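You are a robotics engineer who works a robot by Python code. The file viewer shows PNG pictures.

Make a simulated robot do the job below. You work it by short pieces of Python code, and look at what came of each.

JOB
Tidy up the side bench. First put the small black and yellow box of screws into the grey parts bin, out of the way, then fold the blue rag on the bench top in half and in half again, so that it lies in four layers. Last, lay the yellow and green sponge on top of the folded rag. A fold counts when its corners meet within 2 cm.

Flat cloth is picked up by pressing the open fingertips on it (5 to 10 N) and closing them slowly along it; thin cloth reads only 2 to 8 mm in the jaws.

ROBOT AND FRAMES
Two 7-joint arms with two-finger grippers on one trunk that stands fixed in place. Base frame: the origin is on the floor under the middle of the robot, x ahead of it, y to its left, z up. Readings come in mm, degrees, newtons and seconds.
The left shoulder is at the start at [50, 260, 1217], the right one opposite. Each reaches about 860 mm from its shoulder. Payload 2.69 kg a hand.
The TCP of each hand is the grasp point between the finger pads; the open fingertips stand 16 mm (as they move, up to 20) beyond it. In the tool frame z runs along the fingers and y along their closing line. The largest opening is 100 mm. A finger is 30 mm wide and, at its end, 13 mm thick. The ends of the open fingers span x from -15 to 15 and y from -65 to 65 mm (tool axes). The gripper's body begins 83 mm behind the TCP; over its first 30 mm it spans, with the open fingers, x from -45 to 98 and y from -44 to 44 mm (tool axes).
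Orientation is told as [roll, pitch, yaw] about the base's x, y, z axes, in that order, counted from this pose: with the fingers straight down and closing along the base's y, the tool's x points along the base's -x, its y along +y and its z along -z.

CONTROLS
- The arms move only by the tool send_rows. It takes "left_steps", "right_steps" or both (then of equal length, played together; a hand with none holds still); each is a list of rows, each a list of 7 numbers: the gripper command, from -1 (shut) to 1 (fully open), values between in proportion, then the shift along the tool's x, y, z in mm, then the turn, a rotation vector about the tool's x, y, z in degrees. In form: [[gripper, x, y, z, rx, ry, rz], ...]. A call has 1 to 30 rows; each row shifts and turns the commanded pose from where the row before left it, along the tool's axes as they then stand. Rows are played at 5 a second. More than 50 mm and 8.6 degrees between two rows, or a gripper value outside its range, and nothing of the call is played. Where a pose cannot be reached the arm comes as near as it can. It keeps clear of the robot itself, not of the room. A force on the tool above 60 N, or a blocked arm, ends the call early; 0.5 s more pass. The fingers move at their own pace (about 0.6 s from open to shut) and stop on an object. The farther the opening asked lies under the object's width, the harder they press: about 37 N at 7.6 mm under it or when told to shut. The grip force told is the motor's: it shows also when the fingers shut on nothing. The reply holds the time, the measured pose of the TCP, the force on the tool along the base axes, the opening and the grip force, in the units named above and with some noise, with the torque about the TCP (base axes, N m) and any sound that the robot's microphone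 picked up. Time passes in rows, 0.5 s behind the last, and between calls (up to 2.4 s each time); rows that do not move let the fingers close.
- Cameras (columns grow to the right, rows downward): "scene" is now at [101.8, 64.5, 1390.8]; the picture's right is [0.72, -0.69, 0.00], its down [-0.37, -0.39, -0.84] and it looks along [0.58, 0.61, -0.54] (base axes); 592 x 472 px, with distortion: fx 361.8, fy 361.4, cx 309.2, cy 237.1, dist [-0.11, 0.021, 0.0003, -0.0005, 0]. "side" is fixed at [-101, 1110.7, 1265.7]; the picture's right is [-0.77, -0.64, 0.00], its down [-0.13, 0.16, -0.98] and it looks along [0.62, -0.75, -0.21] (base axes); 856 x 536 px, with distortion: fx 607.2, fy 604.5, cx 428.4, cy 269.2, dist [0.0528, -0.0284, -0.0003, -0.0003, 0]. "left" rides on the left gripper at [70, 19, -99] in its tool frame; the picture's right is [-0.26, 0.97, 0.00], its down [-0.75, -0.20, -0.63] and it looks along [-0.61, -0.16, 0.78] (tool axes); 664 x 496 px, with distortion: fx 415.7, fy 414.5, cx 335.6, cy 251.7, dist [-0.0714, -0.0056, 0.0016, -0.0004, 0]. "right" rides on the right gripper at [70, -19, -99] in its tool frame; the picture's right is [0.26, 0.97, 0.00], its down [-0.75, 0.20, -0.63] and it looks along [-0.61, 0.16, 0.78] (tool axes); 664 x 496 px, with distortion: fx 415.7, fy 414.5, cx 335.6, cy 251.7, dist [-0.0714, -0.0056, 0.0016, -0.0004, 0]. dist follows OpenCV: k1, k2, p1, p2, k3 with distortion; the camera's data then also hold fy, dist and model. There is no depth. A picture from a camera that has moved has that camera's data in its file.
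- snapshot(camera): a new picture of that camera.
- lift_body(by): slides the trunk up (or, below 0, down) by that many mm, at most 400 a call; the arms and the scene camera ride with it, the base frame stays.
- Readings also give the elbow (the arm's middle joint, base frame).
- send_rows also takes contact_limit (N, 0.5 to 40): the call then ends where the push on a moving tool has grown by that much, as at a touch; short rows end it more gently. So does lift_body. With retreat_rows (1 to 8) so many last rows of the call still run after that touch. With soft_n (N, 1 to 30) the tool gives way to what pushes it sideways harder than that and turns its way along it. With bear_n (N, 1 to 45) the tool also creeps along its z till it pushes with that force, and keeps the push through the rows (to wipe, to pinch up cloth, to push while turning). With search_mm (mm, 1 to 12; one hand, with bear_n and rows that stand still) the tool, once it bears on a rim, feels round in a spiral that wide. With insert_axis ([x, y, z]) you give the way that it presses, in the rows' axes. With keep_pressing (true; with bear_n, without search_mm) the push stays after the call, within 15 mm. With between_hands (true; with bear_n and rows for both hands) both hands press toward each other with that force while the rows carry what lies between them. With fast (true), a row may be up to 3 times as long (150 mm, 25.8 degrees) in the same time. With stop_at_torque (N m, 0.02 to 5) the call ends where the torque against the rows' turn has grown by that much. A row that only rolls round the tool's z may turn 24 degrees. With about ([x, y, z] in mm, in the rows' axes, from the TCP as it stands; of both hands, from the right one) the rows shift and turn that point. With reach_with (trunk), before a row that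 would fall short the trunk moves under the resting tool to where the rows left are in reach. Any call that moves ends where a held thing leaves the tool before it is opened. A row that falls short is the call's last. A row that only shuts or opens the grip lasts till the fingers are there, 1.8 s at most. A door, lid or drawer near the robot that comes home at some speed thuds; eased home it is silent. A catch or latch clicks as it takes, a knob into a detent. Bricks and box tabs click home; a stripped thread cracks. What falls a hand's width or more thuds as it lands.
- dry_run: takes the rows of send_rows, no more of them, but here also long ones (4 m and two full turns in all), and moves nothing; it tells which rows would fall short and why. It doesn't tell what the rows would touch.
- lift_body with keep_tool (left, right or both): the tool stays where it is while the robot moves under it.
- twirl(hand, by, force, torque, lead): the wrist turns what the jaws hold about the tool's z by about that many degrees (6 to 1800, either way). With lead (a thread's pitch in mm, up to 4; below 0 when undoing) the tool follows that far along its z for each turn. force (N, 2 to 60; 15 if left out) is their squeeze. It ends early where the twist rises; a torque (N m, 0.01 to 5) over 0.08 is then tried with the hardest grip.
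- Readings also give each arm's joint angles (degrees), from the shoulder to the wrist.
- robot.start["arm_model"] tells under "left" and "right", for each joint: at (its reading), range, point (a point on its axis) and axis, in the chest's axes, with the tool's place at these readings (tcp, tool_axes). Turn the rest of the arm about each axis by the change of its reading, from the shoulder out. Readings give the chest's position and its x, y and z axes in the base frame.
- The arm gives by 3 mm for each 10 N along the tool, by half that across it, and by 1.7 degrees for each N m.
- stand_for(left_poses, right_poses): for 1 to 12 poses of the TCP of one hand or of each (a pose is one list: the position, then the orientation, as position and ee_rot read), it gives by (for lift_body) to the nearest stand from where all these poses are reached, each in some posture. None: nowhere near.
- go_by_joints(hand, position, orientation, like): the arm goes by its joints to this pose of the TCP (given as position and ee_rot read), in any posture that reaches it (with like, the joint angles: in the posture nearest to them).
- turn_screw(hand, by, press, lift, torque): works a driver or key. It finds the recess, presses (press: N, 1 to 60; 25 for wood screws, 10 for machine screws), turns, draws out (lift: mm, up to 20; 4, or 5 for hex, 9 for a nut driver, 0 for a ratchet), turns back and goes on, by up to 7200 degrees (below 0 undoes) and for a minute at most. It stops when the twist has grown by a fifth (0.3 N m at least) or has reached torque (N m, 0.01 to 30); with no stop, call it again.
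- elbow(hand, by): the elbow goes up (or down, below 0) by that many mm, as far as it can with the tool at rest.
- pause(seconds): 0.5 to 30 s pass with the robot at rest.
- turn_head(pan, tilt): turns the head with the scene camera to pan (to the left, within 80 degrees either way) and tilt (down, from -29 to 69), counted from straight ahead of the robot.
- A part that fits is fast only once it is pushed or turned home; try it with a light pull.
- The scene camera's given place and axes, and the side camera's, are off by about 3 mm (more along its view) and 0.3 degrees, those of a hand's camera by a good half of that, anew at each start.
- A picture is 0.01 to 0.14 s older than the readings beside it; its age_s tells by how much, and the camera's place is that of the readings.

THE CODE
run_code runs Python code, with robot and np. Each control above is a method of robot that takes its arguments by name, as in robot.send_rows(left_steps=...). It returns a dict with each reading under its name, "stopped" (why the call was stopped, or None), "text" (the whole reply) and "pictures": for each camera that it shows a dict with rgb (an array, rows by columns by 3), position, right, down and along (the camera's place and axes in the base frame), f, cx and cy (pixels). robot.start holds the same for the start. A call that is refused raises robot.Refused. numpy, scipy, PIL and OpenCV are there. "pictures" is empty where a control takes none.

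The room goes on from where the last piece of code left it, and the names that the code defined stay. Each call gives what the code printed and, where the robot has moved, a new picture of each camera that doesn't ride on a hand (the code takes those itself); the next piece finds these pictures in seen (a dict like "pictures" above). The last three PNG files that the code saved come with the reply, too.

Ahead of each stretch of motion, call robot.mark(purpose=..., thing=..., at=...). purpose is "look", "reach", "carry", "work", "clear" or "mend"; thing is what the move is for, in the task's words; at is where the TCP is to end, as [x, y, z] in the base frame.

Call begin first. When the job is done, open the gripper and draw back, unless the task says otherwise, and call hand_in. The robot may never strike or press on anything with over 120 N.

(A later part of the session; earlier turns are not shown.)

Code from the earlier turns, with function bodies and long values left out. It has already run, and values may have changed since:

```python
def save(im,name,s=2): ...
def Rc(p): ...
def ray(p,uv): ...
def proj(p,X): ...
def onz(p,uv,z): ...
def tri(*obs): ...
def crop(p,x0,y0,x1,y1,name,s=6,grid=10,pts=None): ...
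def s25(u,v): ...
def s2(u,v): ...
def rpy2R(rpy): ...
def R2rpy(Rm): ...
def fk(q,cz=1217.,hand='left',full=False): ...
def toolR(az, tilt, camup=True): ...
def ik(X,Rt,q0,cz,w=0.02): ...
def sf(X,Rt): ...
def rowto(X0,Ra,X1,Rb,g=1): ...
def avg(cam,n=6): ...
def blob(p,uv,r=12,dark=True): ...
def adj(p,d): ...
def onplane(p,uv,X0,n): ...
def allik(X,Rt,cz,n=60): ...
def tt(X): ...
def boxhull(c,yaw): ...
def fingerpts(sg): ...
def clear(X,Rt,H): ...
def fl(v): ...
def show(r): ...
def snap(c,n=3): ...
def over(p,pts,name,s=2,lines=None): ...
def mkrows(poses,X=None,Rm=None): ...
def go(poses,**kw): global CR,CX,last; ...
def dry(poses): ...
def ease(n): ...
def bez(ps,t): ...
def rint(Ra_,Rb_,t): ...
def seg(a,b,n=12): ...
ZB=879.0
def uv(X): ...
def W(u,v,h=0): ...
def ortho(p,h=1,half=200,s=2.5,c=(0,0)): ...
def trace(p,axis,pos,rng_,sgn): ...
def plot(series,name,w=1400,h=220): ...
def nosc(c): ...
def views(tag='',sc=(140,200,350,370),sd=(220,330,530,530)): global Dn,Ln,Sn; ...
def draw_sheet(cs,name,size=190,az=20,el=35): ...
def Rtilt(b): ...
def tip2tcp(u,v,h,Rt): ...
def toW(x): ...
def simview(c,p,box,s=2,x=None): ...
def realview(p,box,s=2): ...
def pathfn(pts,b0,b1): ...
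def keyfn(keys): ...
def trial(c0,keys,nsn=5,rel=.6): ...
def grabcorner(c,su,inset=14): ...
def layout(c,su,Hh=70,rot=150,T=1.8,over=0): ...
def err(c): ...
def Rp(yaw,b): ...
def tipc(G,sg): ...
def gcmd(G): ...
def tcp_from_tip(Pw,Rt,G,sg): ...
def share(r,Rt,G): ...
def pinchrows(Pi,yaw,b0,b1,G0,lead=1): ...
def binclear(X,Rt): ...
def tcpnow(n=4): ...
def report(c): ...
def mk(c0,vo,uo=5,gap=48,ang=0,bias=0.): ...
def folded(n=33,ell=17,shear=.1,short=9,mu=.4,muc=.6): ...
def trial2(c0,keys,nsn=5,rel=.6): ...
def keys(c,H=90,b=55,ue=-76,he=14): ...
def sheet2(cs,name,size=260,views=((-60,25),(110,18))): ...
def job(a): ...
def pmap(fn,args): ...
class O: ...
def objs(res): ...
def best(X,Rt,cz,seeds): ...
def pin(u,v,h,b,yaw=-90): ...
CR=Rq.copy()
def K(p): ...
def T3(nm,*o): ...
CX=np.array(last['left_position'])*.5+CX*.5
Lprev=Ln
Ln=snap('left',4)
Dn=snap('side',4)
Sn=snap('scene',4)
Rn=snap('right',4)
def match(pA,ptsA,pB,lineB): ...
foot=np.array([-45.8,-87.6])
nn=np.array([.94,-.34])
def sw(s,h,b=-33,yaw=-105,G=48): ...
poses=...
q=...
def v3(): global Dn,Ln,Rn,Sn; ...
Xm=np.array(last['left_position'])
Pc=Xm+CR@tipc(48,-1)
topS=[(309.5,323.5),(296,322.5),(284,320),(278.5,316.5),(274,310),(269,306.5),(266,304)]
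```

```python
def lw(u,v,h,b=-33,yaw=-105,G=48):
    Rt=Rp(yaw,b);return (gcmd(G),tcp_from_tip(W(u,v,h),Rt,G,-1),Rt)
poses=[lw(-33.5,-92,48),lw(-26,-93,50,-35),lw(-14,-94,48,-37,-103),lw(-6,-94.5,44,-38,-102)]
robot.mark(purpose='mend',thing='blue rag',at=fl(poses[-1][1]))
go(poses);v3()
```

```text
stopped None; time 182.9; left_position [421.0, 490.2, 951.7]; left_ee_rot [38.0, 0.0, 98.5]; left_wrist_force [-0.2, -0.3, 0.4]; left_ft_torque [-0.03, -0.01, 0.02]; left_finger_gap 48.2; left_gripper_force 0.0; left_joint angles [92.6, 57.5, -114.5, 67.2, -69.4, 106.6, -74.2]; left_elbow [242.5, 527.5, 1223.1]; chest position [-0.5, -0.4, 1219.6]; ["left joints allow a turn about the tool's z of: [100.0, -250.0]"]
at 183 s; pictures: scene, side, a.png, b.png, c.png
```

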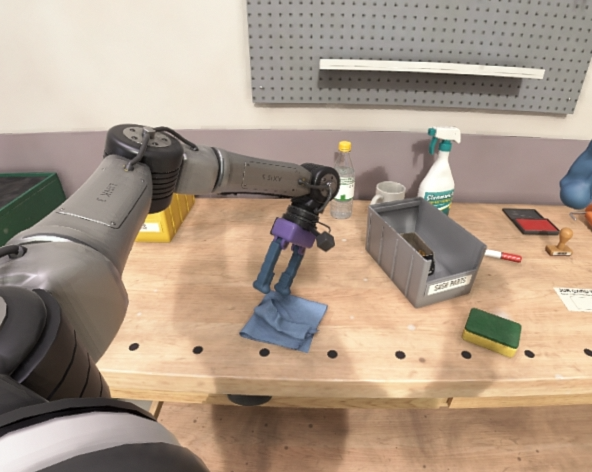

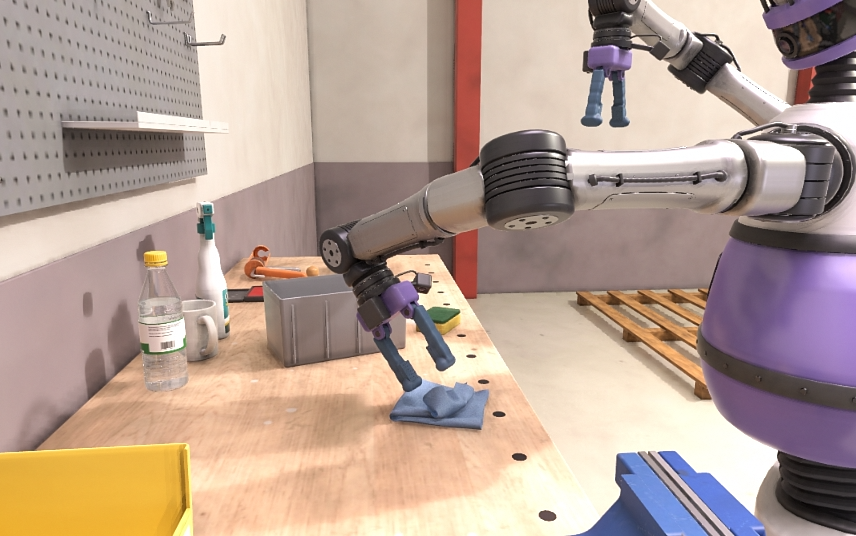

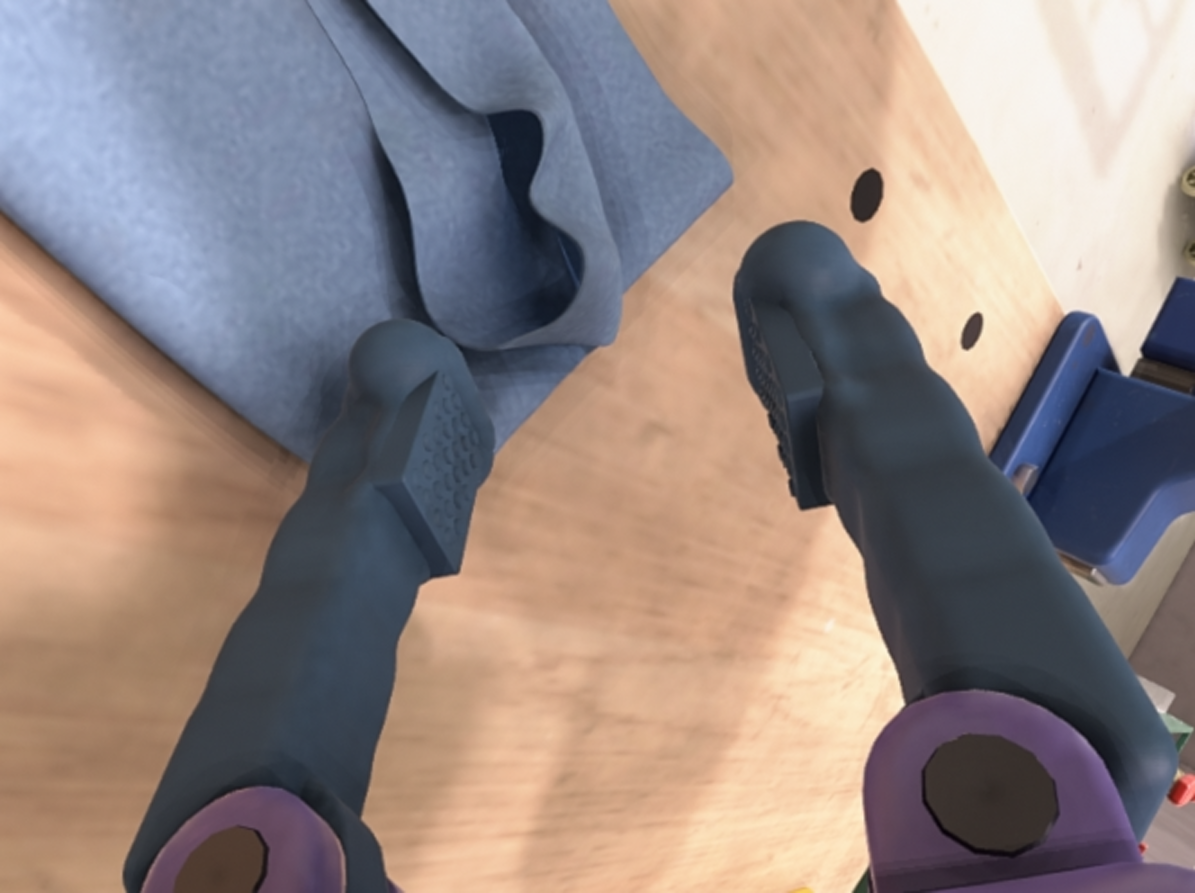

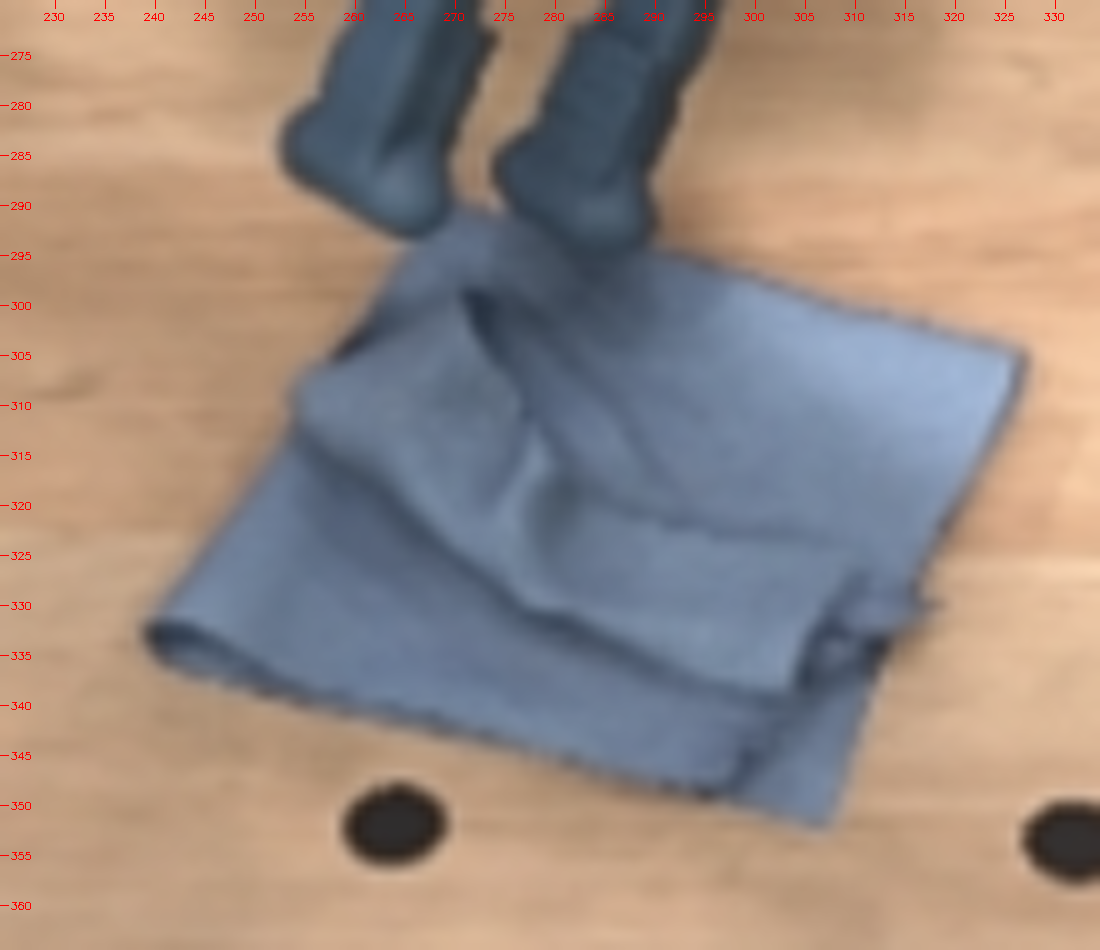

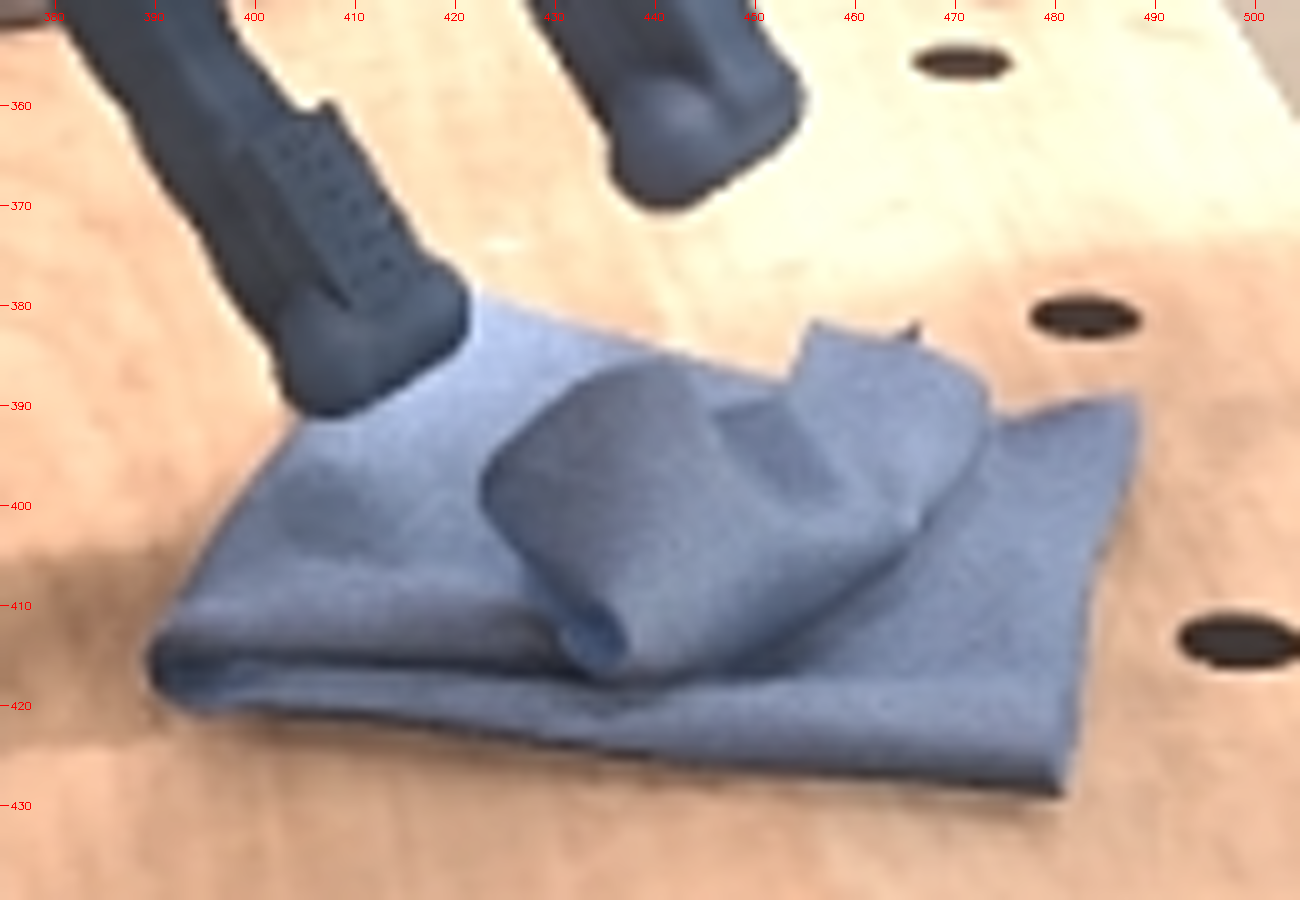

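```python
print('low layer edge')
lowL=[(195,42),(208,70),(226,110),(231,150),(238,175),(252,190),(272,194),(300,183),(318,165)]
match(Ln,lowL[:6],Sn,[(296,324),(292,320),(289.5,315.5),(287,310.5),(282,305.5),(278,301),(274,298),(270.5,298)])
match(Ln,lowL[4:],Dn,[(430,405),(424.5,402),(422.5,398.5),(424,394.5),(428,391),(433,387.5),(440,385.3)])
T3('kink',(Ln,(340,190)),(Dn,(436,416.5)),(Sn,(254,309)))
# flap's tube: crest seen from the side
for p in((400,408),(415,407),(425,408)): print(p,[np.round(uv(onz(Dn,p,ZB+h))[:2]).tolist() for h in(12,16,20)])
crop(Rn,575,95,664,190,'b.png',10,grid=5);crop(Ln,150,20,370,260,'a.png',4)
```

```text
low layer edge
(195, 42) [295. 323.] [ -39.5 -139.5    1.9] 0.2 side [444.8 399.7] right [610.6 139.2]
(208, 70) [291. 318.] [ -36.3 -130.1    7.2] 0.2 side [440.9 398.6] right [618.4 142.6]
(226, 110) [287. 310.] [ -30.5 -118.5   17.3] 0.0 side [434.8 394.8] right [629.  149.1]
(231, 150) [283. 307.] [ -23.6 -105.8   16.3] 0.2 side [427.5 398.1] right [635.8 152.9]
(238, 175) [280. 304.] [-19.7 -97.1  17.8] 0.2 side [423.  399.2] right [641.4 155.6]
(252, 190) [278. 301.] [-19.5 -91.2  22.8] 0.3 side [421.5 397.6] right [647.4 157.1]
(238, 175) [423. 399.] [-19.7 -96.9  17.8] 0.0 side [423.  399.3] right [641.6 155.6]
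(252, 190) [422. 398.] [-20.4 -90.6  21.8] 0.8 side [422.  398.5] right [647.6 156.1]
(272, 194) [423. 400.] [-24.9 -83.8  22.9] 0.0 side [423.4 400.1] right [653.8 153.3]
(300, 183) [429. 390.] [-32.3 -87.9  37.2] 0.1 side [429.2 390.2] right [658.9 153.3]
(318, 165) [435. 387.] [-40.2 -91.5  42. ] 0.0 side [435.3 386.8] right [660.5 149.7]
kink [-53.4 -56.7  14.8] [0.9, 0.7, 0.7]
(400, 408) [[6.0, -71.0], [2.0, -63.0], [-1.0, -55.0]]
(415, 407) [[-13.0, -81.0], [-16.0, -73.0], [-19.0, -64.0]]
(425, 408) [[-28.0, -82.0], [-31.0, -74.0], [-34.0, -66.0]]
at 183 s; pictures: b.png, a.png
```

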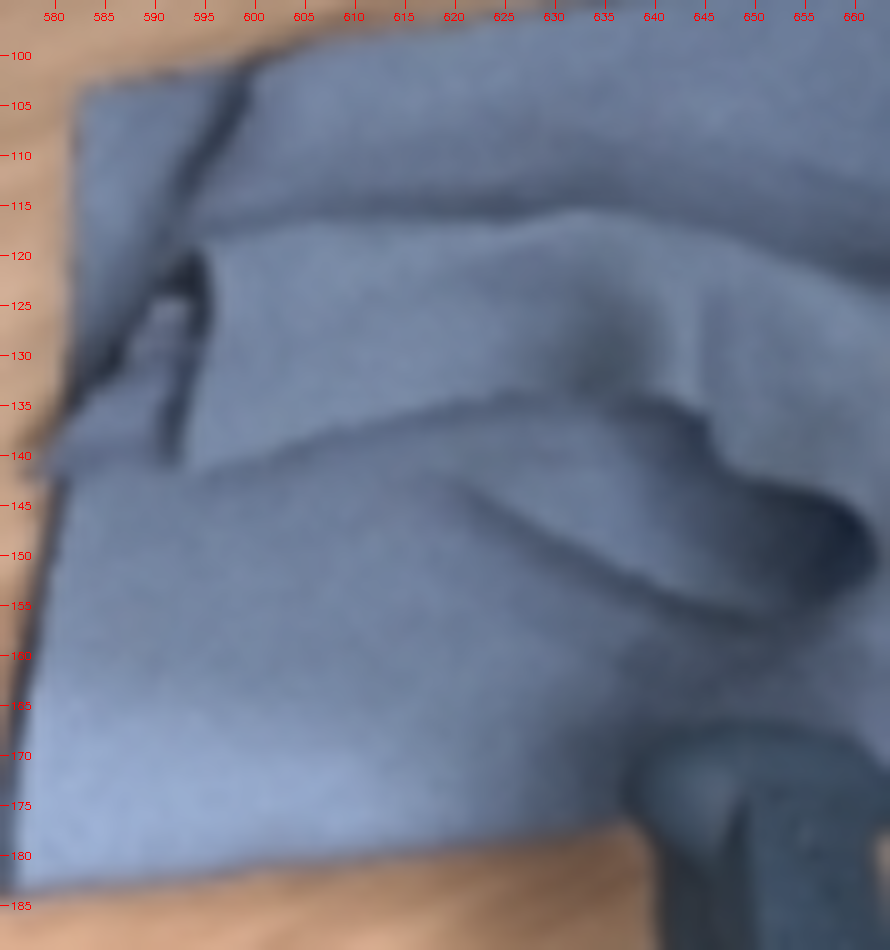

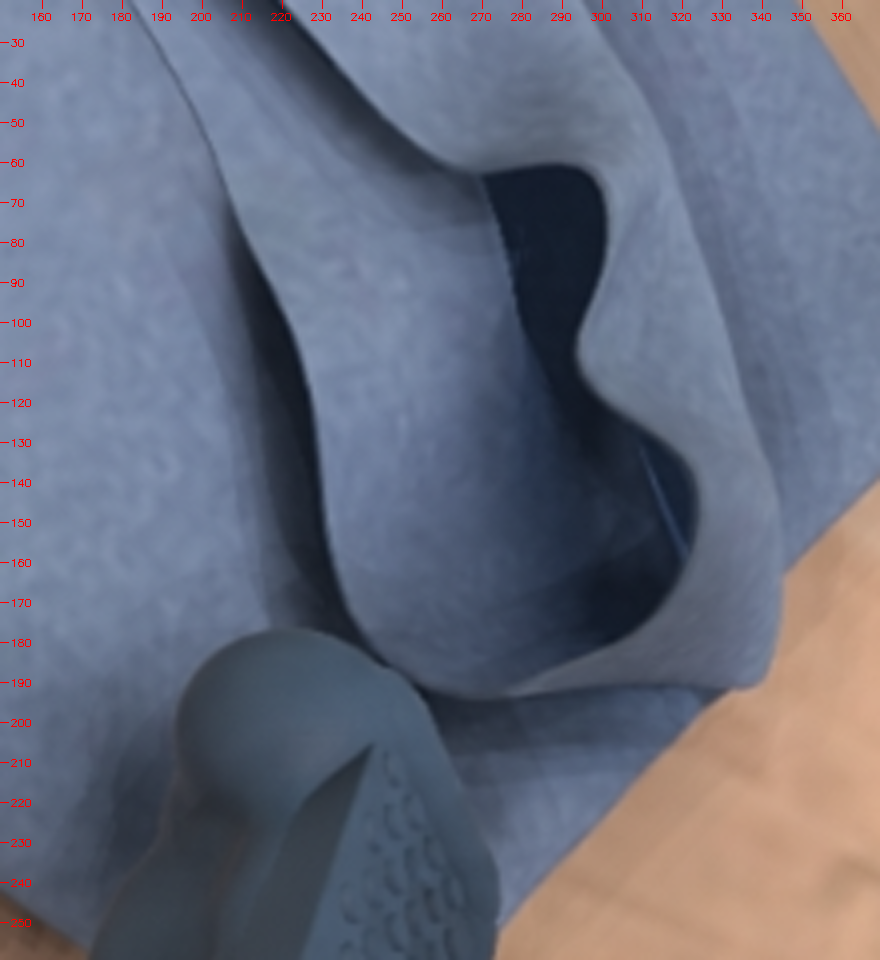

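```python
Xm=np.array(last['left_position']);print(uv(Xm+CR@tipc(48,-1)))
P_=[(-5.5,-97,36),(-5.5,-100,26),(-6.5,-101.5,18.5),(-11,-101.5,16),(-18,-100.5,15.7),(-26,-99,16),(-34,-97.5,16.7),(-42,-96,18),(-49,-94.5,19.7),(-53,-93.7,21)]
poses=[lw(*p,-38,-102) for p in P_]
robot.mark(purpose='mend',thing='blue rag',at=fl(poses[-1][1]))
go(poses);v3()
```

```text
[ -5.2 -93.1  43.5]
stopped None; time 185.4; left_position [374.7, 473.0, 928.1]; left_ee_rot [37.8, -0.2, 98.4]; left_wrist_force [-0.5, 0.8, 0.0]; left_ft_torque [0.02, 0.02, -0.01]; left_finger_gap 48.2; left_gripper_force 0.0; left_joint angles [91.1, 64.4, -114.2, 80.6, -70.9, 102.2, -67.7]; left_elbow [208.0, 550.8, 1211.2]; chest position [-0.6, -0.3, 1219.6]; ["left joints allow a turn about the tool's z of: [100.0, -240.0]"]
at 185 s; pictures: scene, side, a.png, b.png, c.png
```

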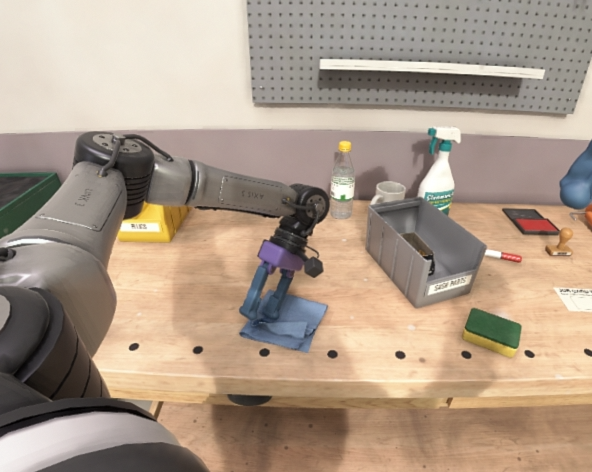

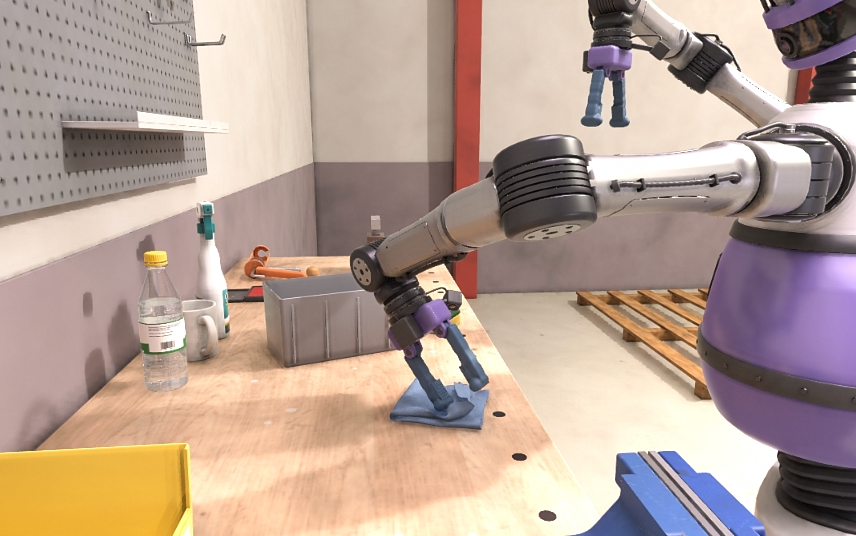

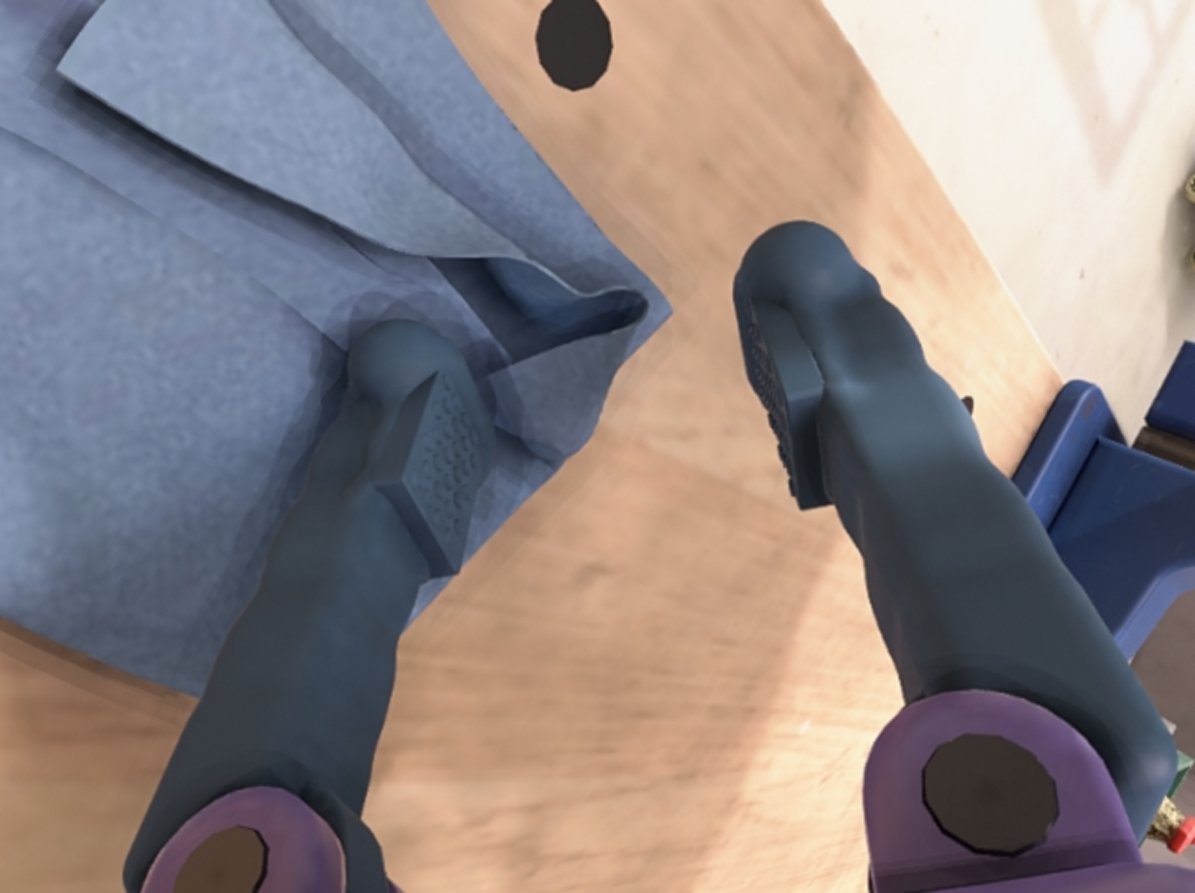

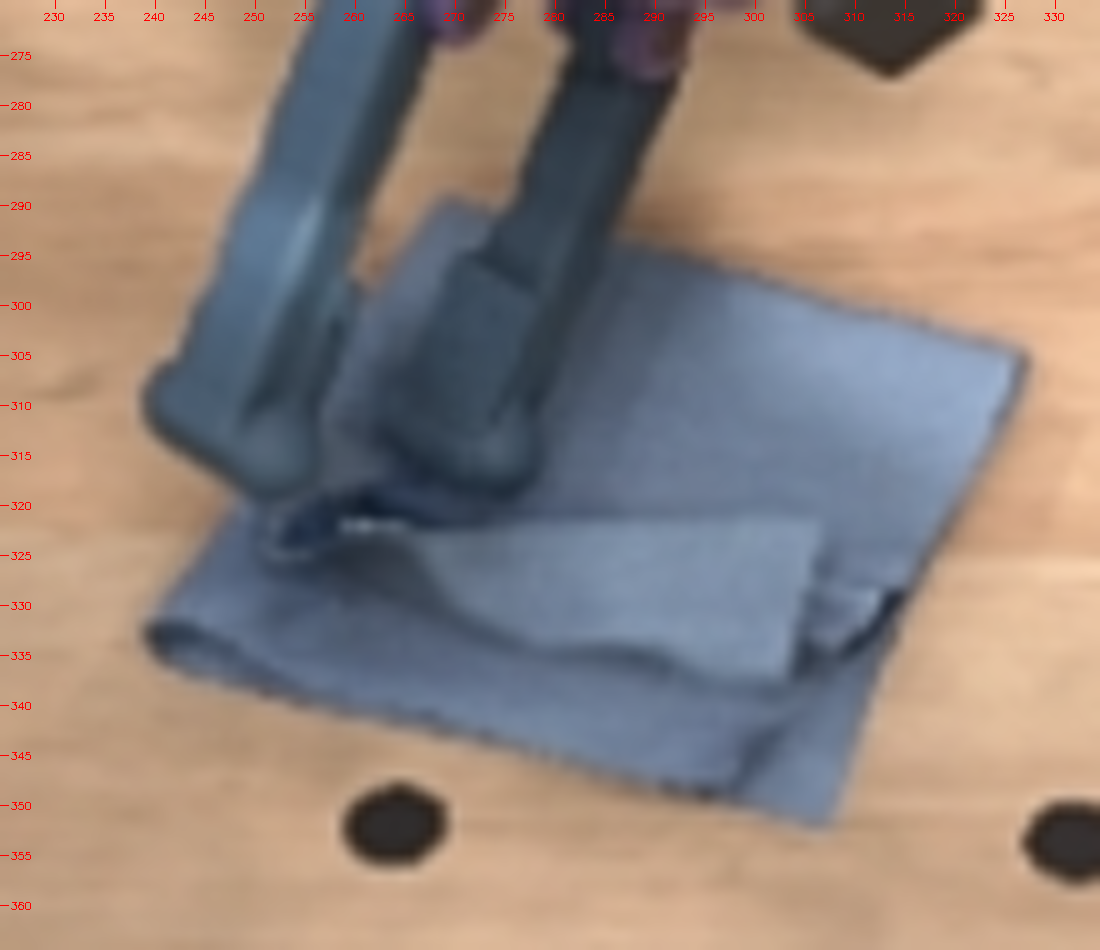

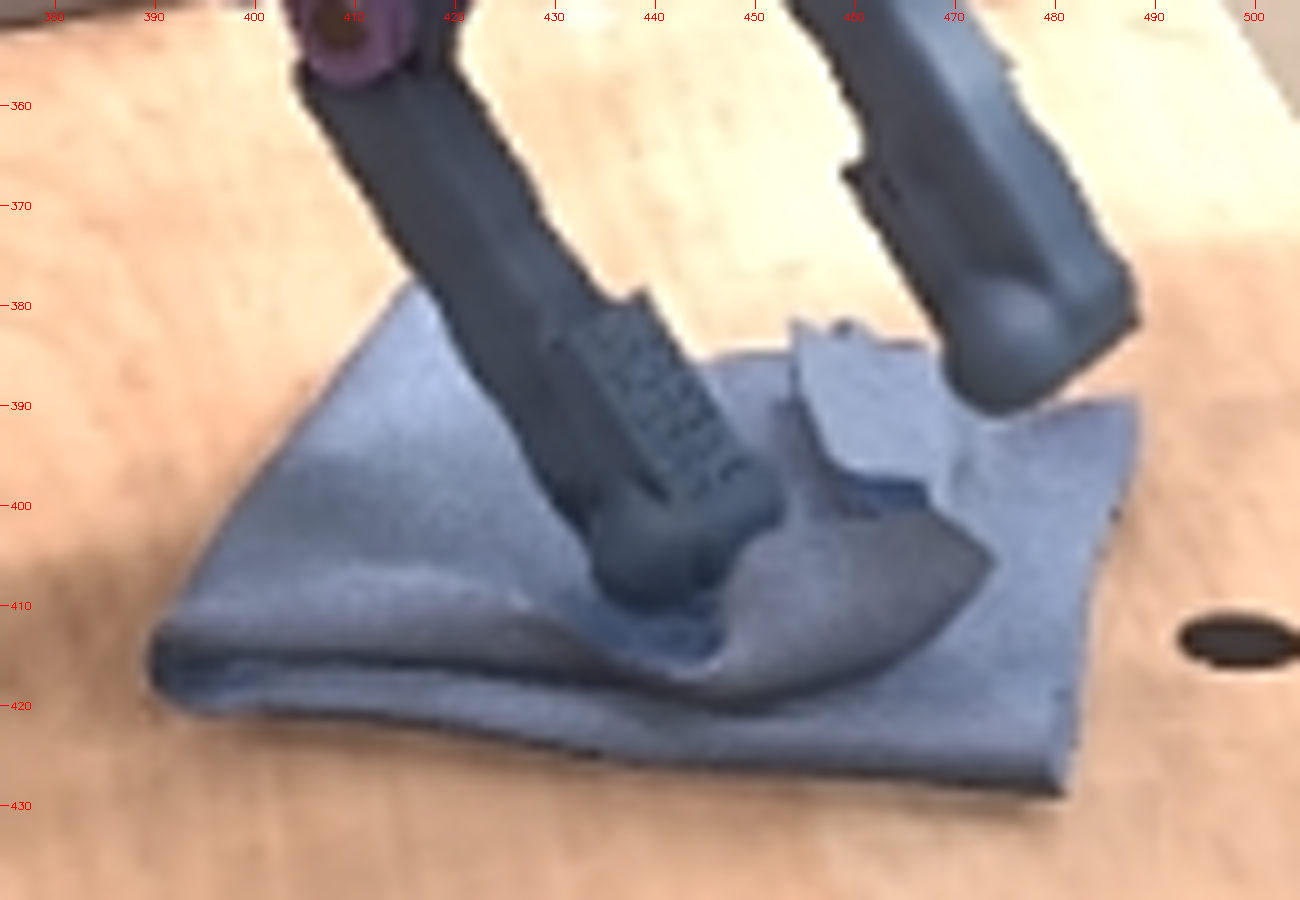

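```python
Xm=np.array(last['left_position']);Pc=Xm+CR@tipc(48,-1);print('lobe',uv(Pc),uv(Pc+CR[:,0]*8),uv(Pc-CR[:,0]*8))
T3('tip',(Ln,(359,167)),(Dn,(474,406)),(Sn,(252,323)))
T3('Ftop',(Ln,(32,39)),(Sn,(307,321)),(Dn,(454,381.5)))
match(Ln,[(268,210),(285,200),(310,191),(340,184)],Dn,[(446,411),(447,406),(451,402.5),(458,401),(466,400),(470,403),(474,406)])
match(Ln,[(80,70),(150,106),(200,131),(238,143),(285,144),(322,163),(345,160)],Sn,[(307,321),(290,321.5),(278,322),(268,322),(262,322),(257,323),(254,325),(252,324)])
for p in((0,71),(70,111),(140,157),(190,193)): print('low edge',p,[np.round(uv(onz(Ln,p,ZB+h))[:2]).tolist() for h in(4,8,12)])
for p in((190,132),(215,148),(240,146),(262,175),(278,198)): print('low crease',p,[np.round(uv(onz(Ln,p,ZB+h))[:2]).tolist() for h in(8,12,16)])
p2=dict(Ln);p2['rgb']=np.clip(Ln['rgb'].astype(float)*1.4,0,255).astype(np.uint8)
crop(p2,140,100,390,300,'a.png',5);crop(Rn,570,90,664,190,'b.png',10,grid=5)
```

```text
lobe [-54.6 -93.   19.9] [ -56.3 -100.8   19.9] [-53.  -85.2  19.9]
tip [-98.2 -83.1  26.4] [1.0, 1.4, 2.1]
Ftop [ -43.9 -168.4   21.5] [0.8, 1.4, 1.6]
(268, 210) [451. 402.] [-63.1 -93.3  20.7] 0.0 side [451.  402.5] right [655.4 127.1]
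(285, 200) [456. 402.] [-69.6 -93.3  23.2] 0.3 side [455.5 401.5] right [658.1 123.2]
(310, 191) [461. 401.] [-77.6 -91.3  26.5] 0.1 side [460.6 400.7] right [663.  118.3]
(340, 184) [466. 400.] [-87.  -87.4  30. ] 0.1 side [466.4 400.3] right [669.8 112.3]
(80, 70) [301. 321.] [ -47.1 -158.1   21.4] 0.1 side [453.4 383.6] right [606.2 140.9]
(150, 106) [292. 321.] [ -54.6 -142.    20.4] 0.2 side [455.1 388.9] right [618.9 134.7]
(200, 131) [283. 322.] [ -61.5 -127.8   19.2] 0.0 side [456.8 393.9] right [630.1 129. ]
(238, 143) [277. 322.] [ -68.3 -118.    20.4] 0.1 side [459.4 396.4] right [639.1 124.1]
(285, 144) [270. 322.] [ -78.9 -110.4   26.6] 0.2 side [465.1 395.4] right [649.7 118. ]
(322, 163) [262. 322.] [-86.1 -97.   27.3] 0.1 side [467.5 399.3] right [661.4 112.5]
(345, 160) [258. 323.] [-92.9 -93.2  29.8] 0.1 side [471.6 399.4] right [667. 108.]
low edge (0, 71) [[-33.0, -168.0], [-33.0, -168.0], [-33.0, -168.0]]
low edge (70, 111) [[-39.0, -150.0], [-39.0, -151.0], [-39.0, -151.0]]
low edge (140, 157) [[-44.0, -128.0], [-44.0, -130.0], [-44.0, -131.0]]
low edge (190, 193) [[-48.0, -109.0], [-48.0, -110.0], [-48.0, -112.0]]
low crease (190, 132) [[-61.0, -126.0], [-60.0, -127.0], [-59.0, -128.0]]
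low crease (215, 148) [[-64.0, -117.0], [-63.0, -118.0], [-62.0, -120.0]]
low crease (240, 146) [[-71.0, -112.0], [-70.0, -113.0], [-69.0, -115.0]]
low crease (262, 175) [[-72.0, -98.0], [-71.0, -100.0], [-70.0, -102.0]]
low crease (278, 198) [[-71.0, -86.0], [-71.0, -89.0], [-70.0, -91.0]]
at 185 s; pictures: a.png, b.png
```

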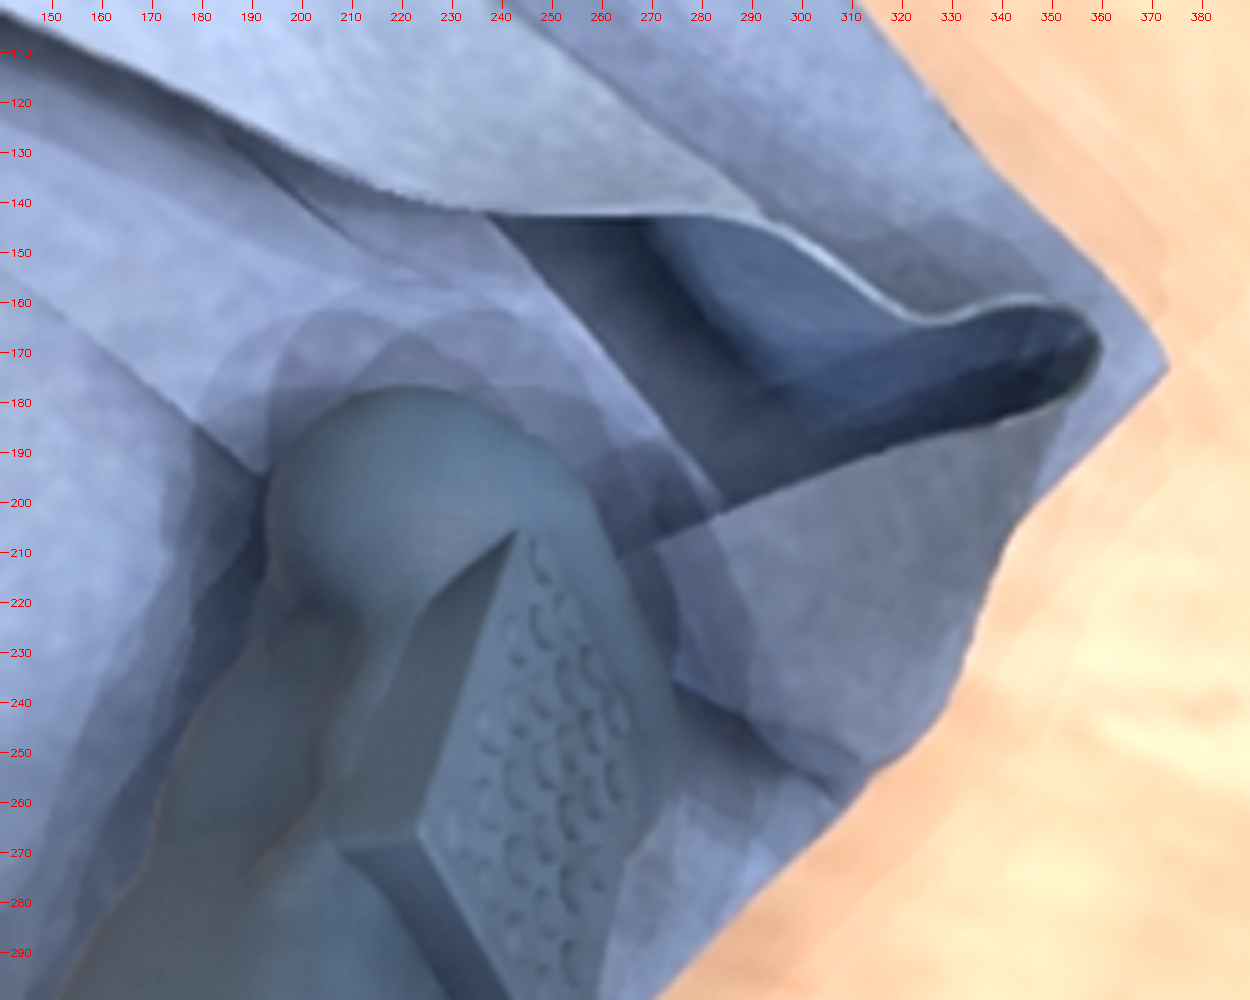

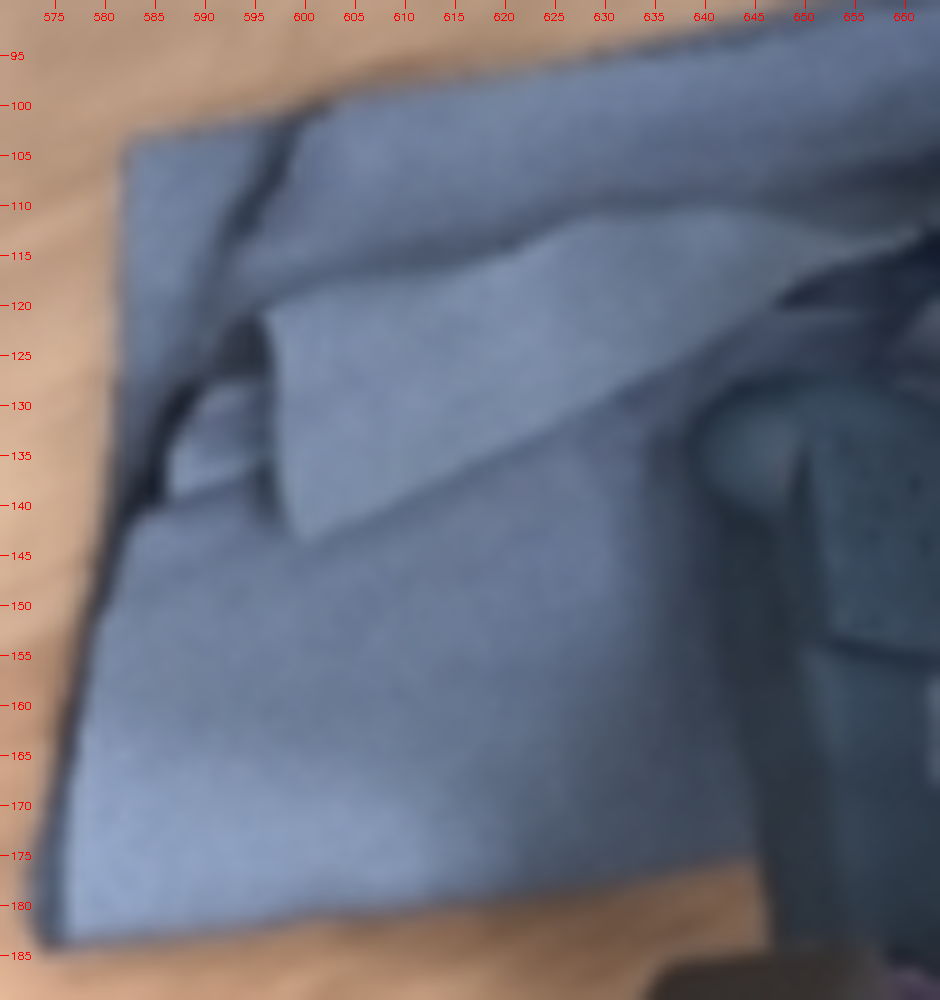

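```python
P_=[(-58,-93.5,20.3),(-66,-93,19.7),(-75,-92.3,19.7),(-84,-91.5,20),(-90,-91,20.5),(-93,-90.7,21)]
poses=[lw(*p,-38+i*.8,-102+i*.8) for i,p in enumerate(P_)]
robot.mark(purpose='mend',thing='blue rag',at=fl(poses[-1][1]))
go(poses);v3()
```

```text
stopped None; time 186.9; left_position [336.9, 460.6, 927.2]; left_ee_rot [34.0, -0.1, 102.5]; left_wrist_force [0.9, 0.2, -0.7]; left_ft_torque [0.02, -0.01, -0.02]; left_finger_gap 48.2; left_gripper_force 0.1; left_joint angles [94.0, 72.8, -116.1, 93.6, -72.3, 97.0, -59.4]; left_elbow [163.8, 570.6, 1219.8]; chest position [0.9, 0.5, 1218.4]; ["left joints allow a turn about the tool's z of: [110.0, -230.0]"]
at 187 s; pictures: scene, side, a.png, b.png, c.png
```

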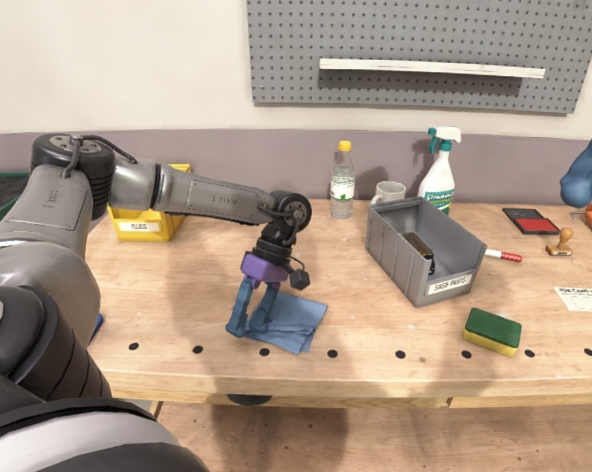

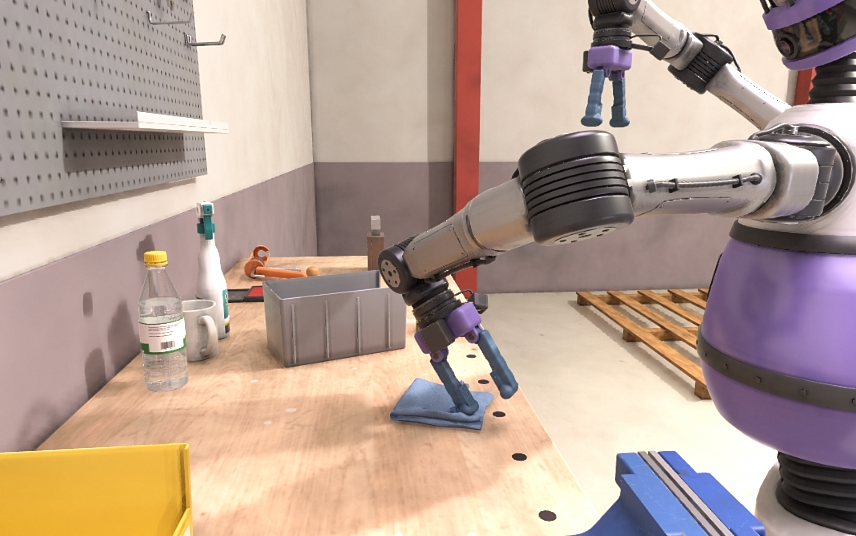

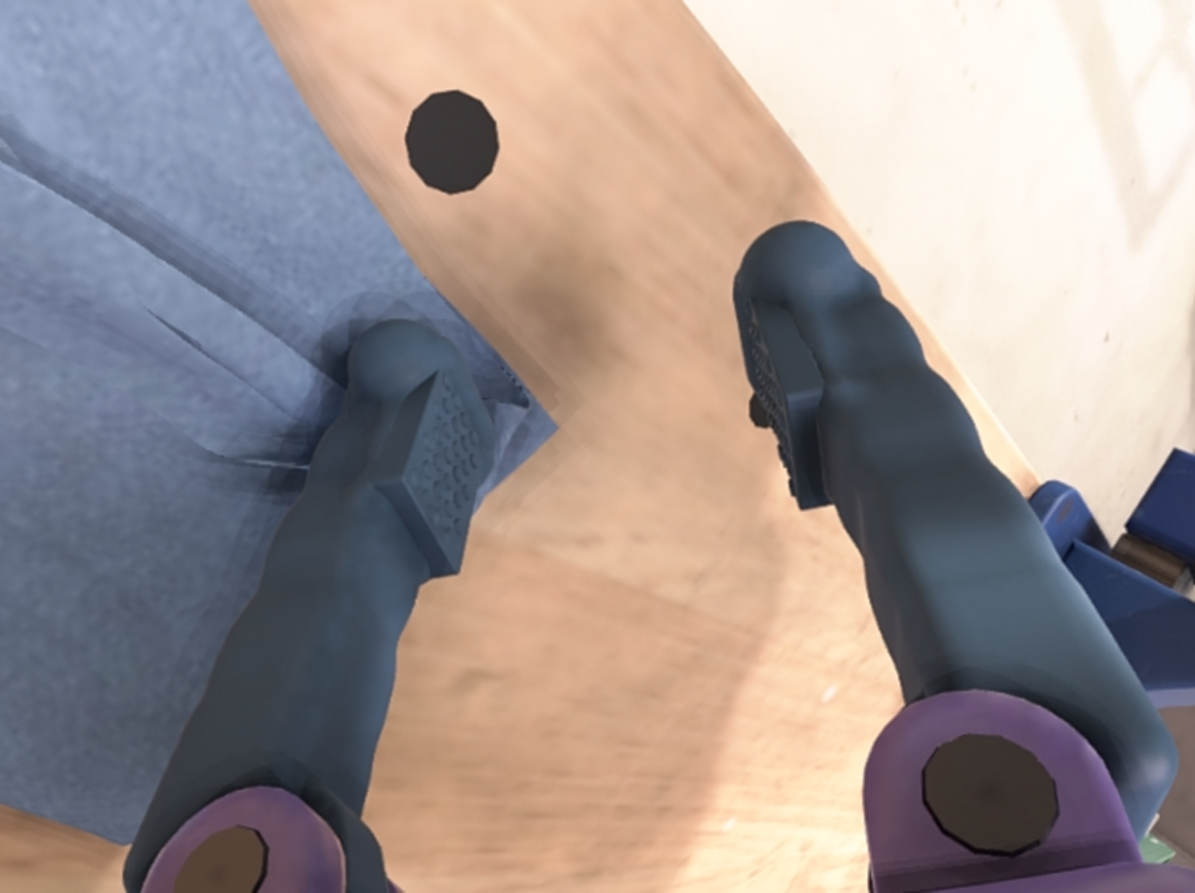

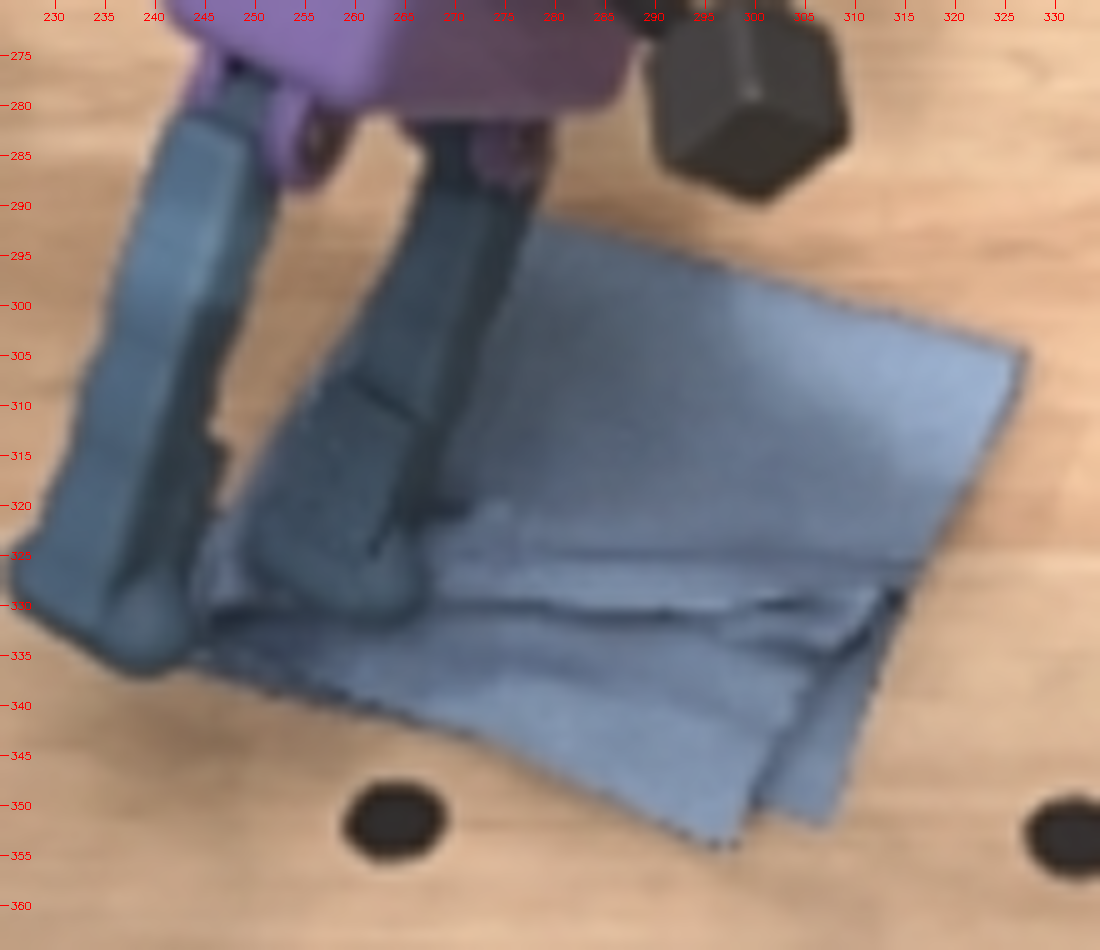

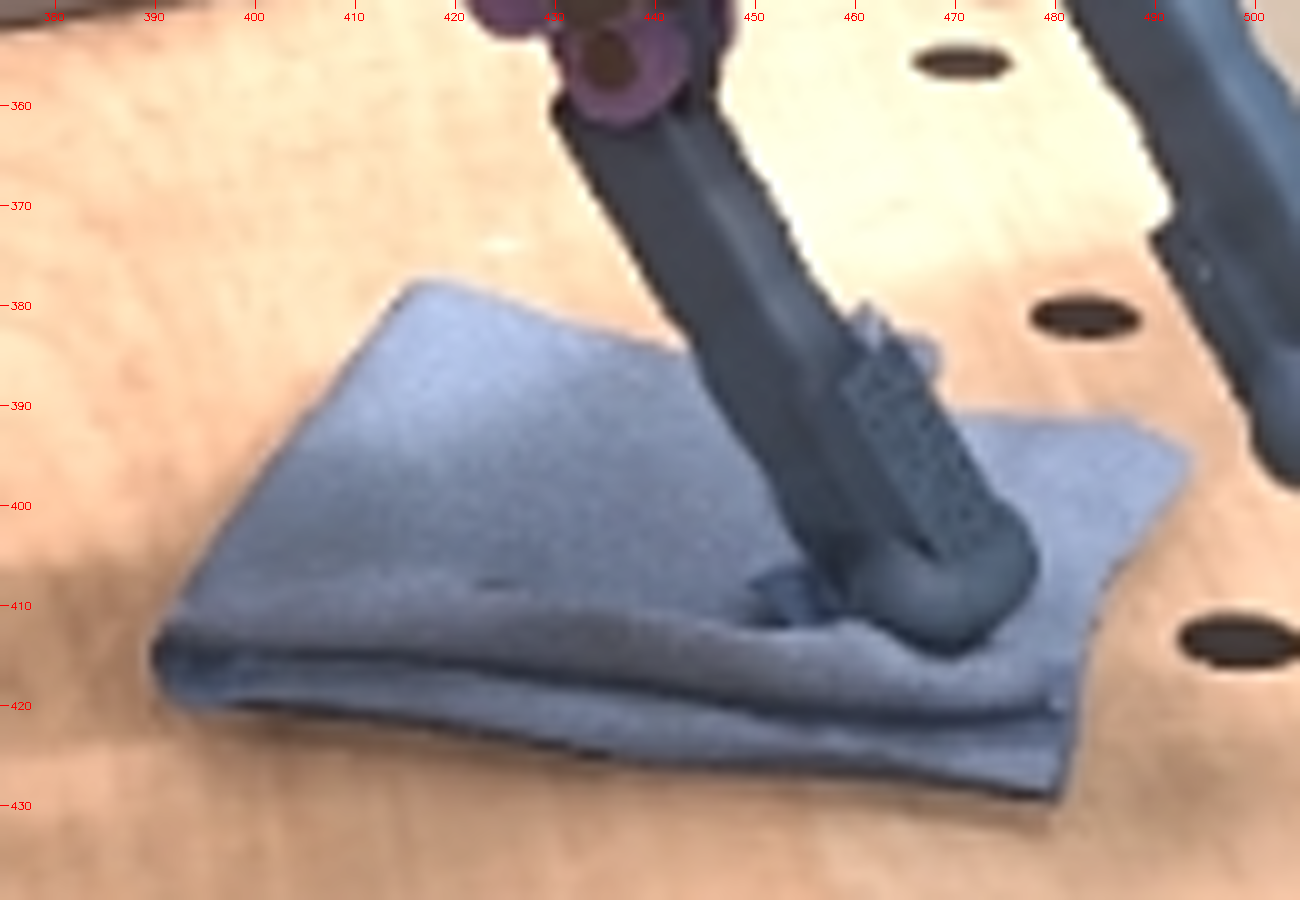

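```python
Sn=snap('scene',6);Rn=snap('right',6);Dn=snap('side',6);Ln=snap('left',4)
def br(p,k): q=dict(p);q['rgb']=np.clip(p['rgb'].astype(float)*k,0,255).astype(np.uint8);return q
crop(br(Sn,1.3),255,305,330,362,'a.png',16,grid=5);crop(br(Rn,1.3),565,75,664,190,'b.png',9,grid=5);crop(br(Ln,1.4),0,0,320,330,'c.png',3,grid=20)
```

```text
at 187 s; pictures: a.png, b.png, c.png
```

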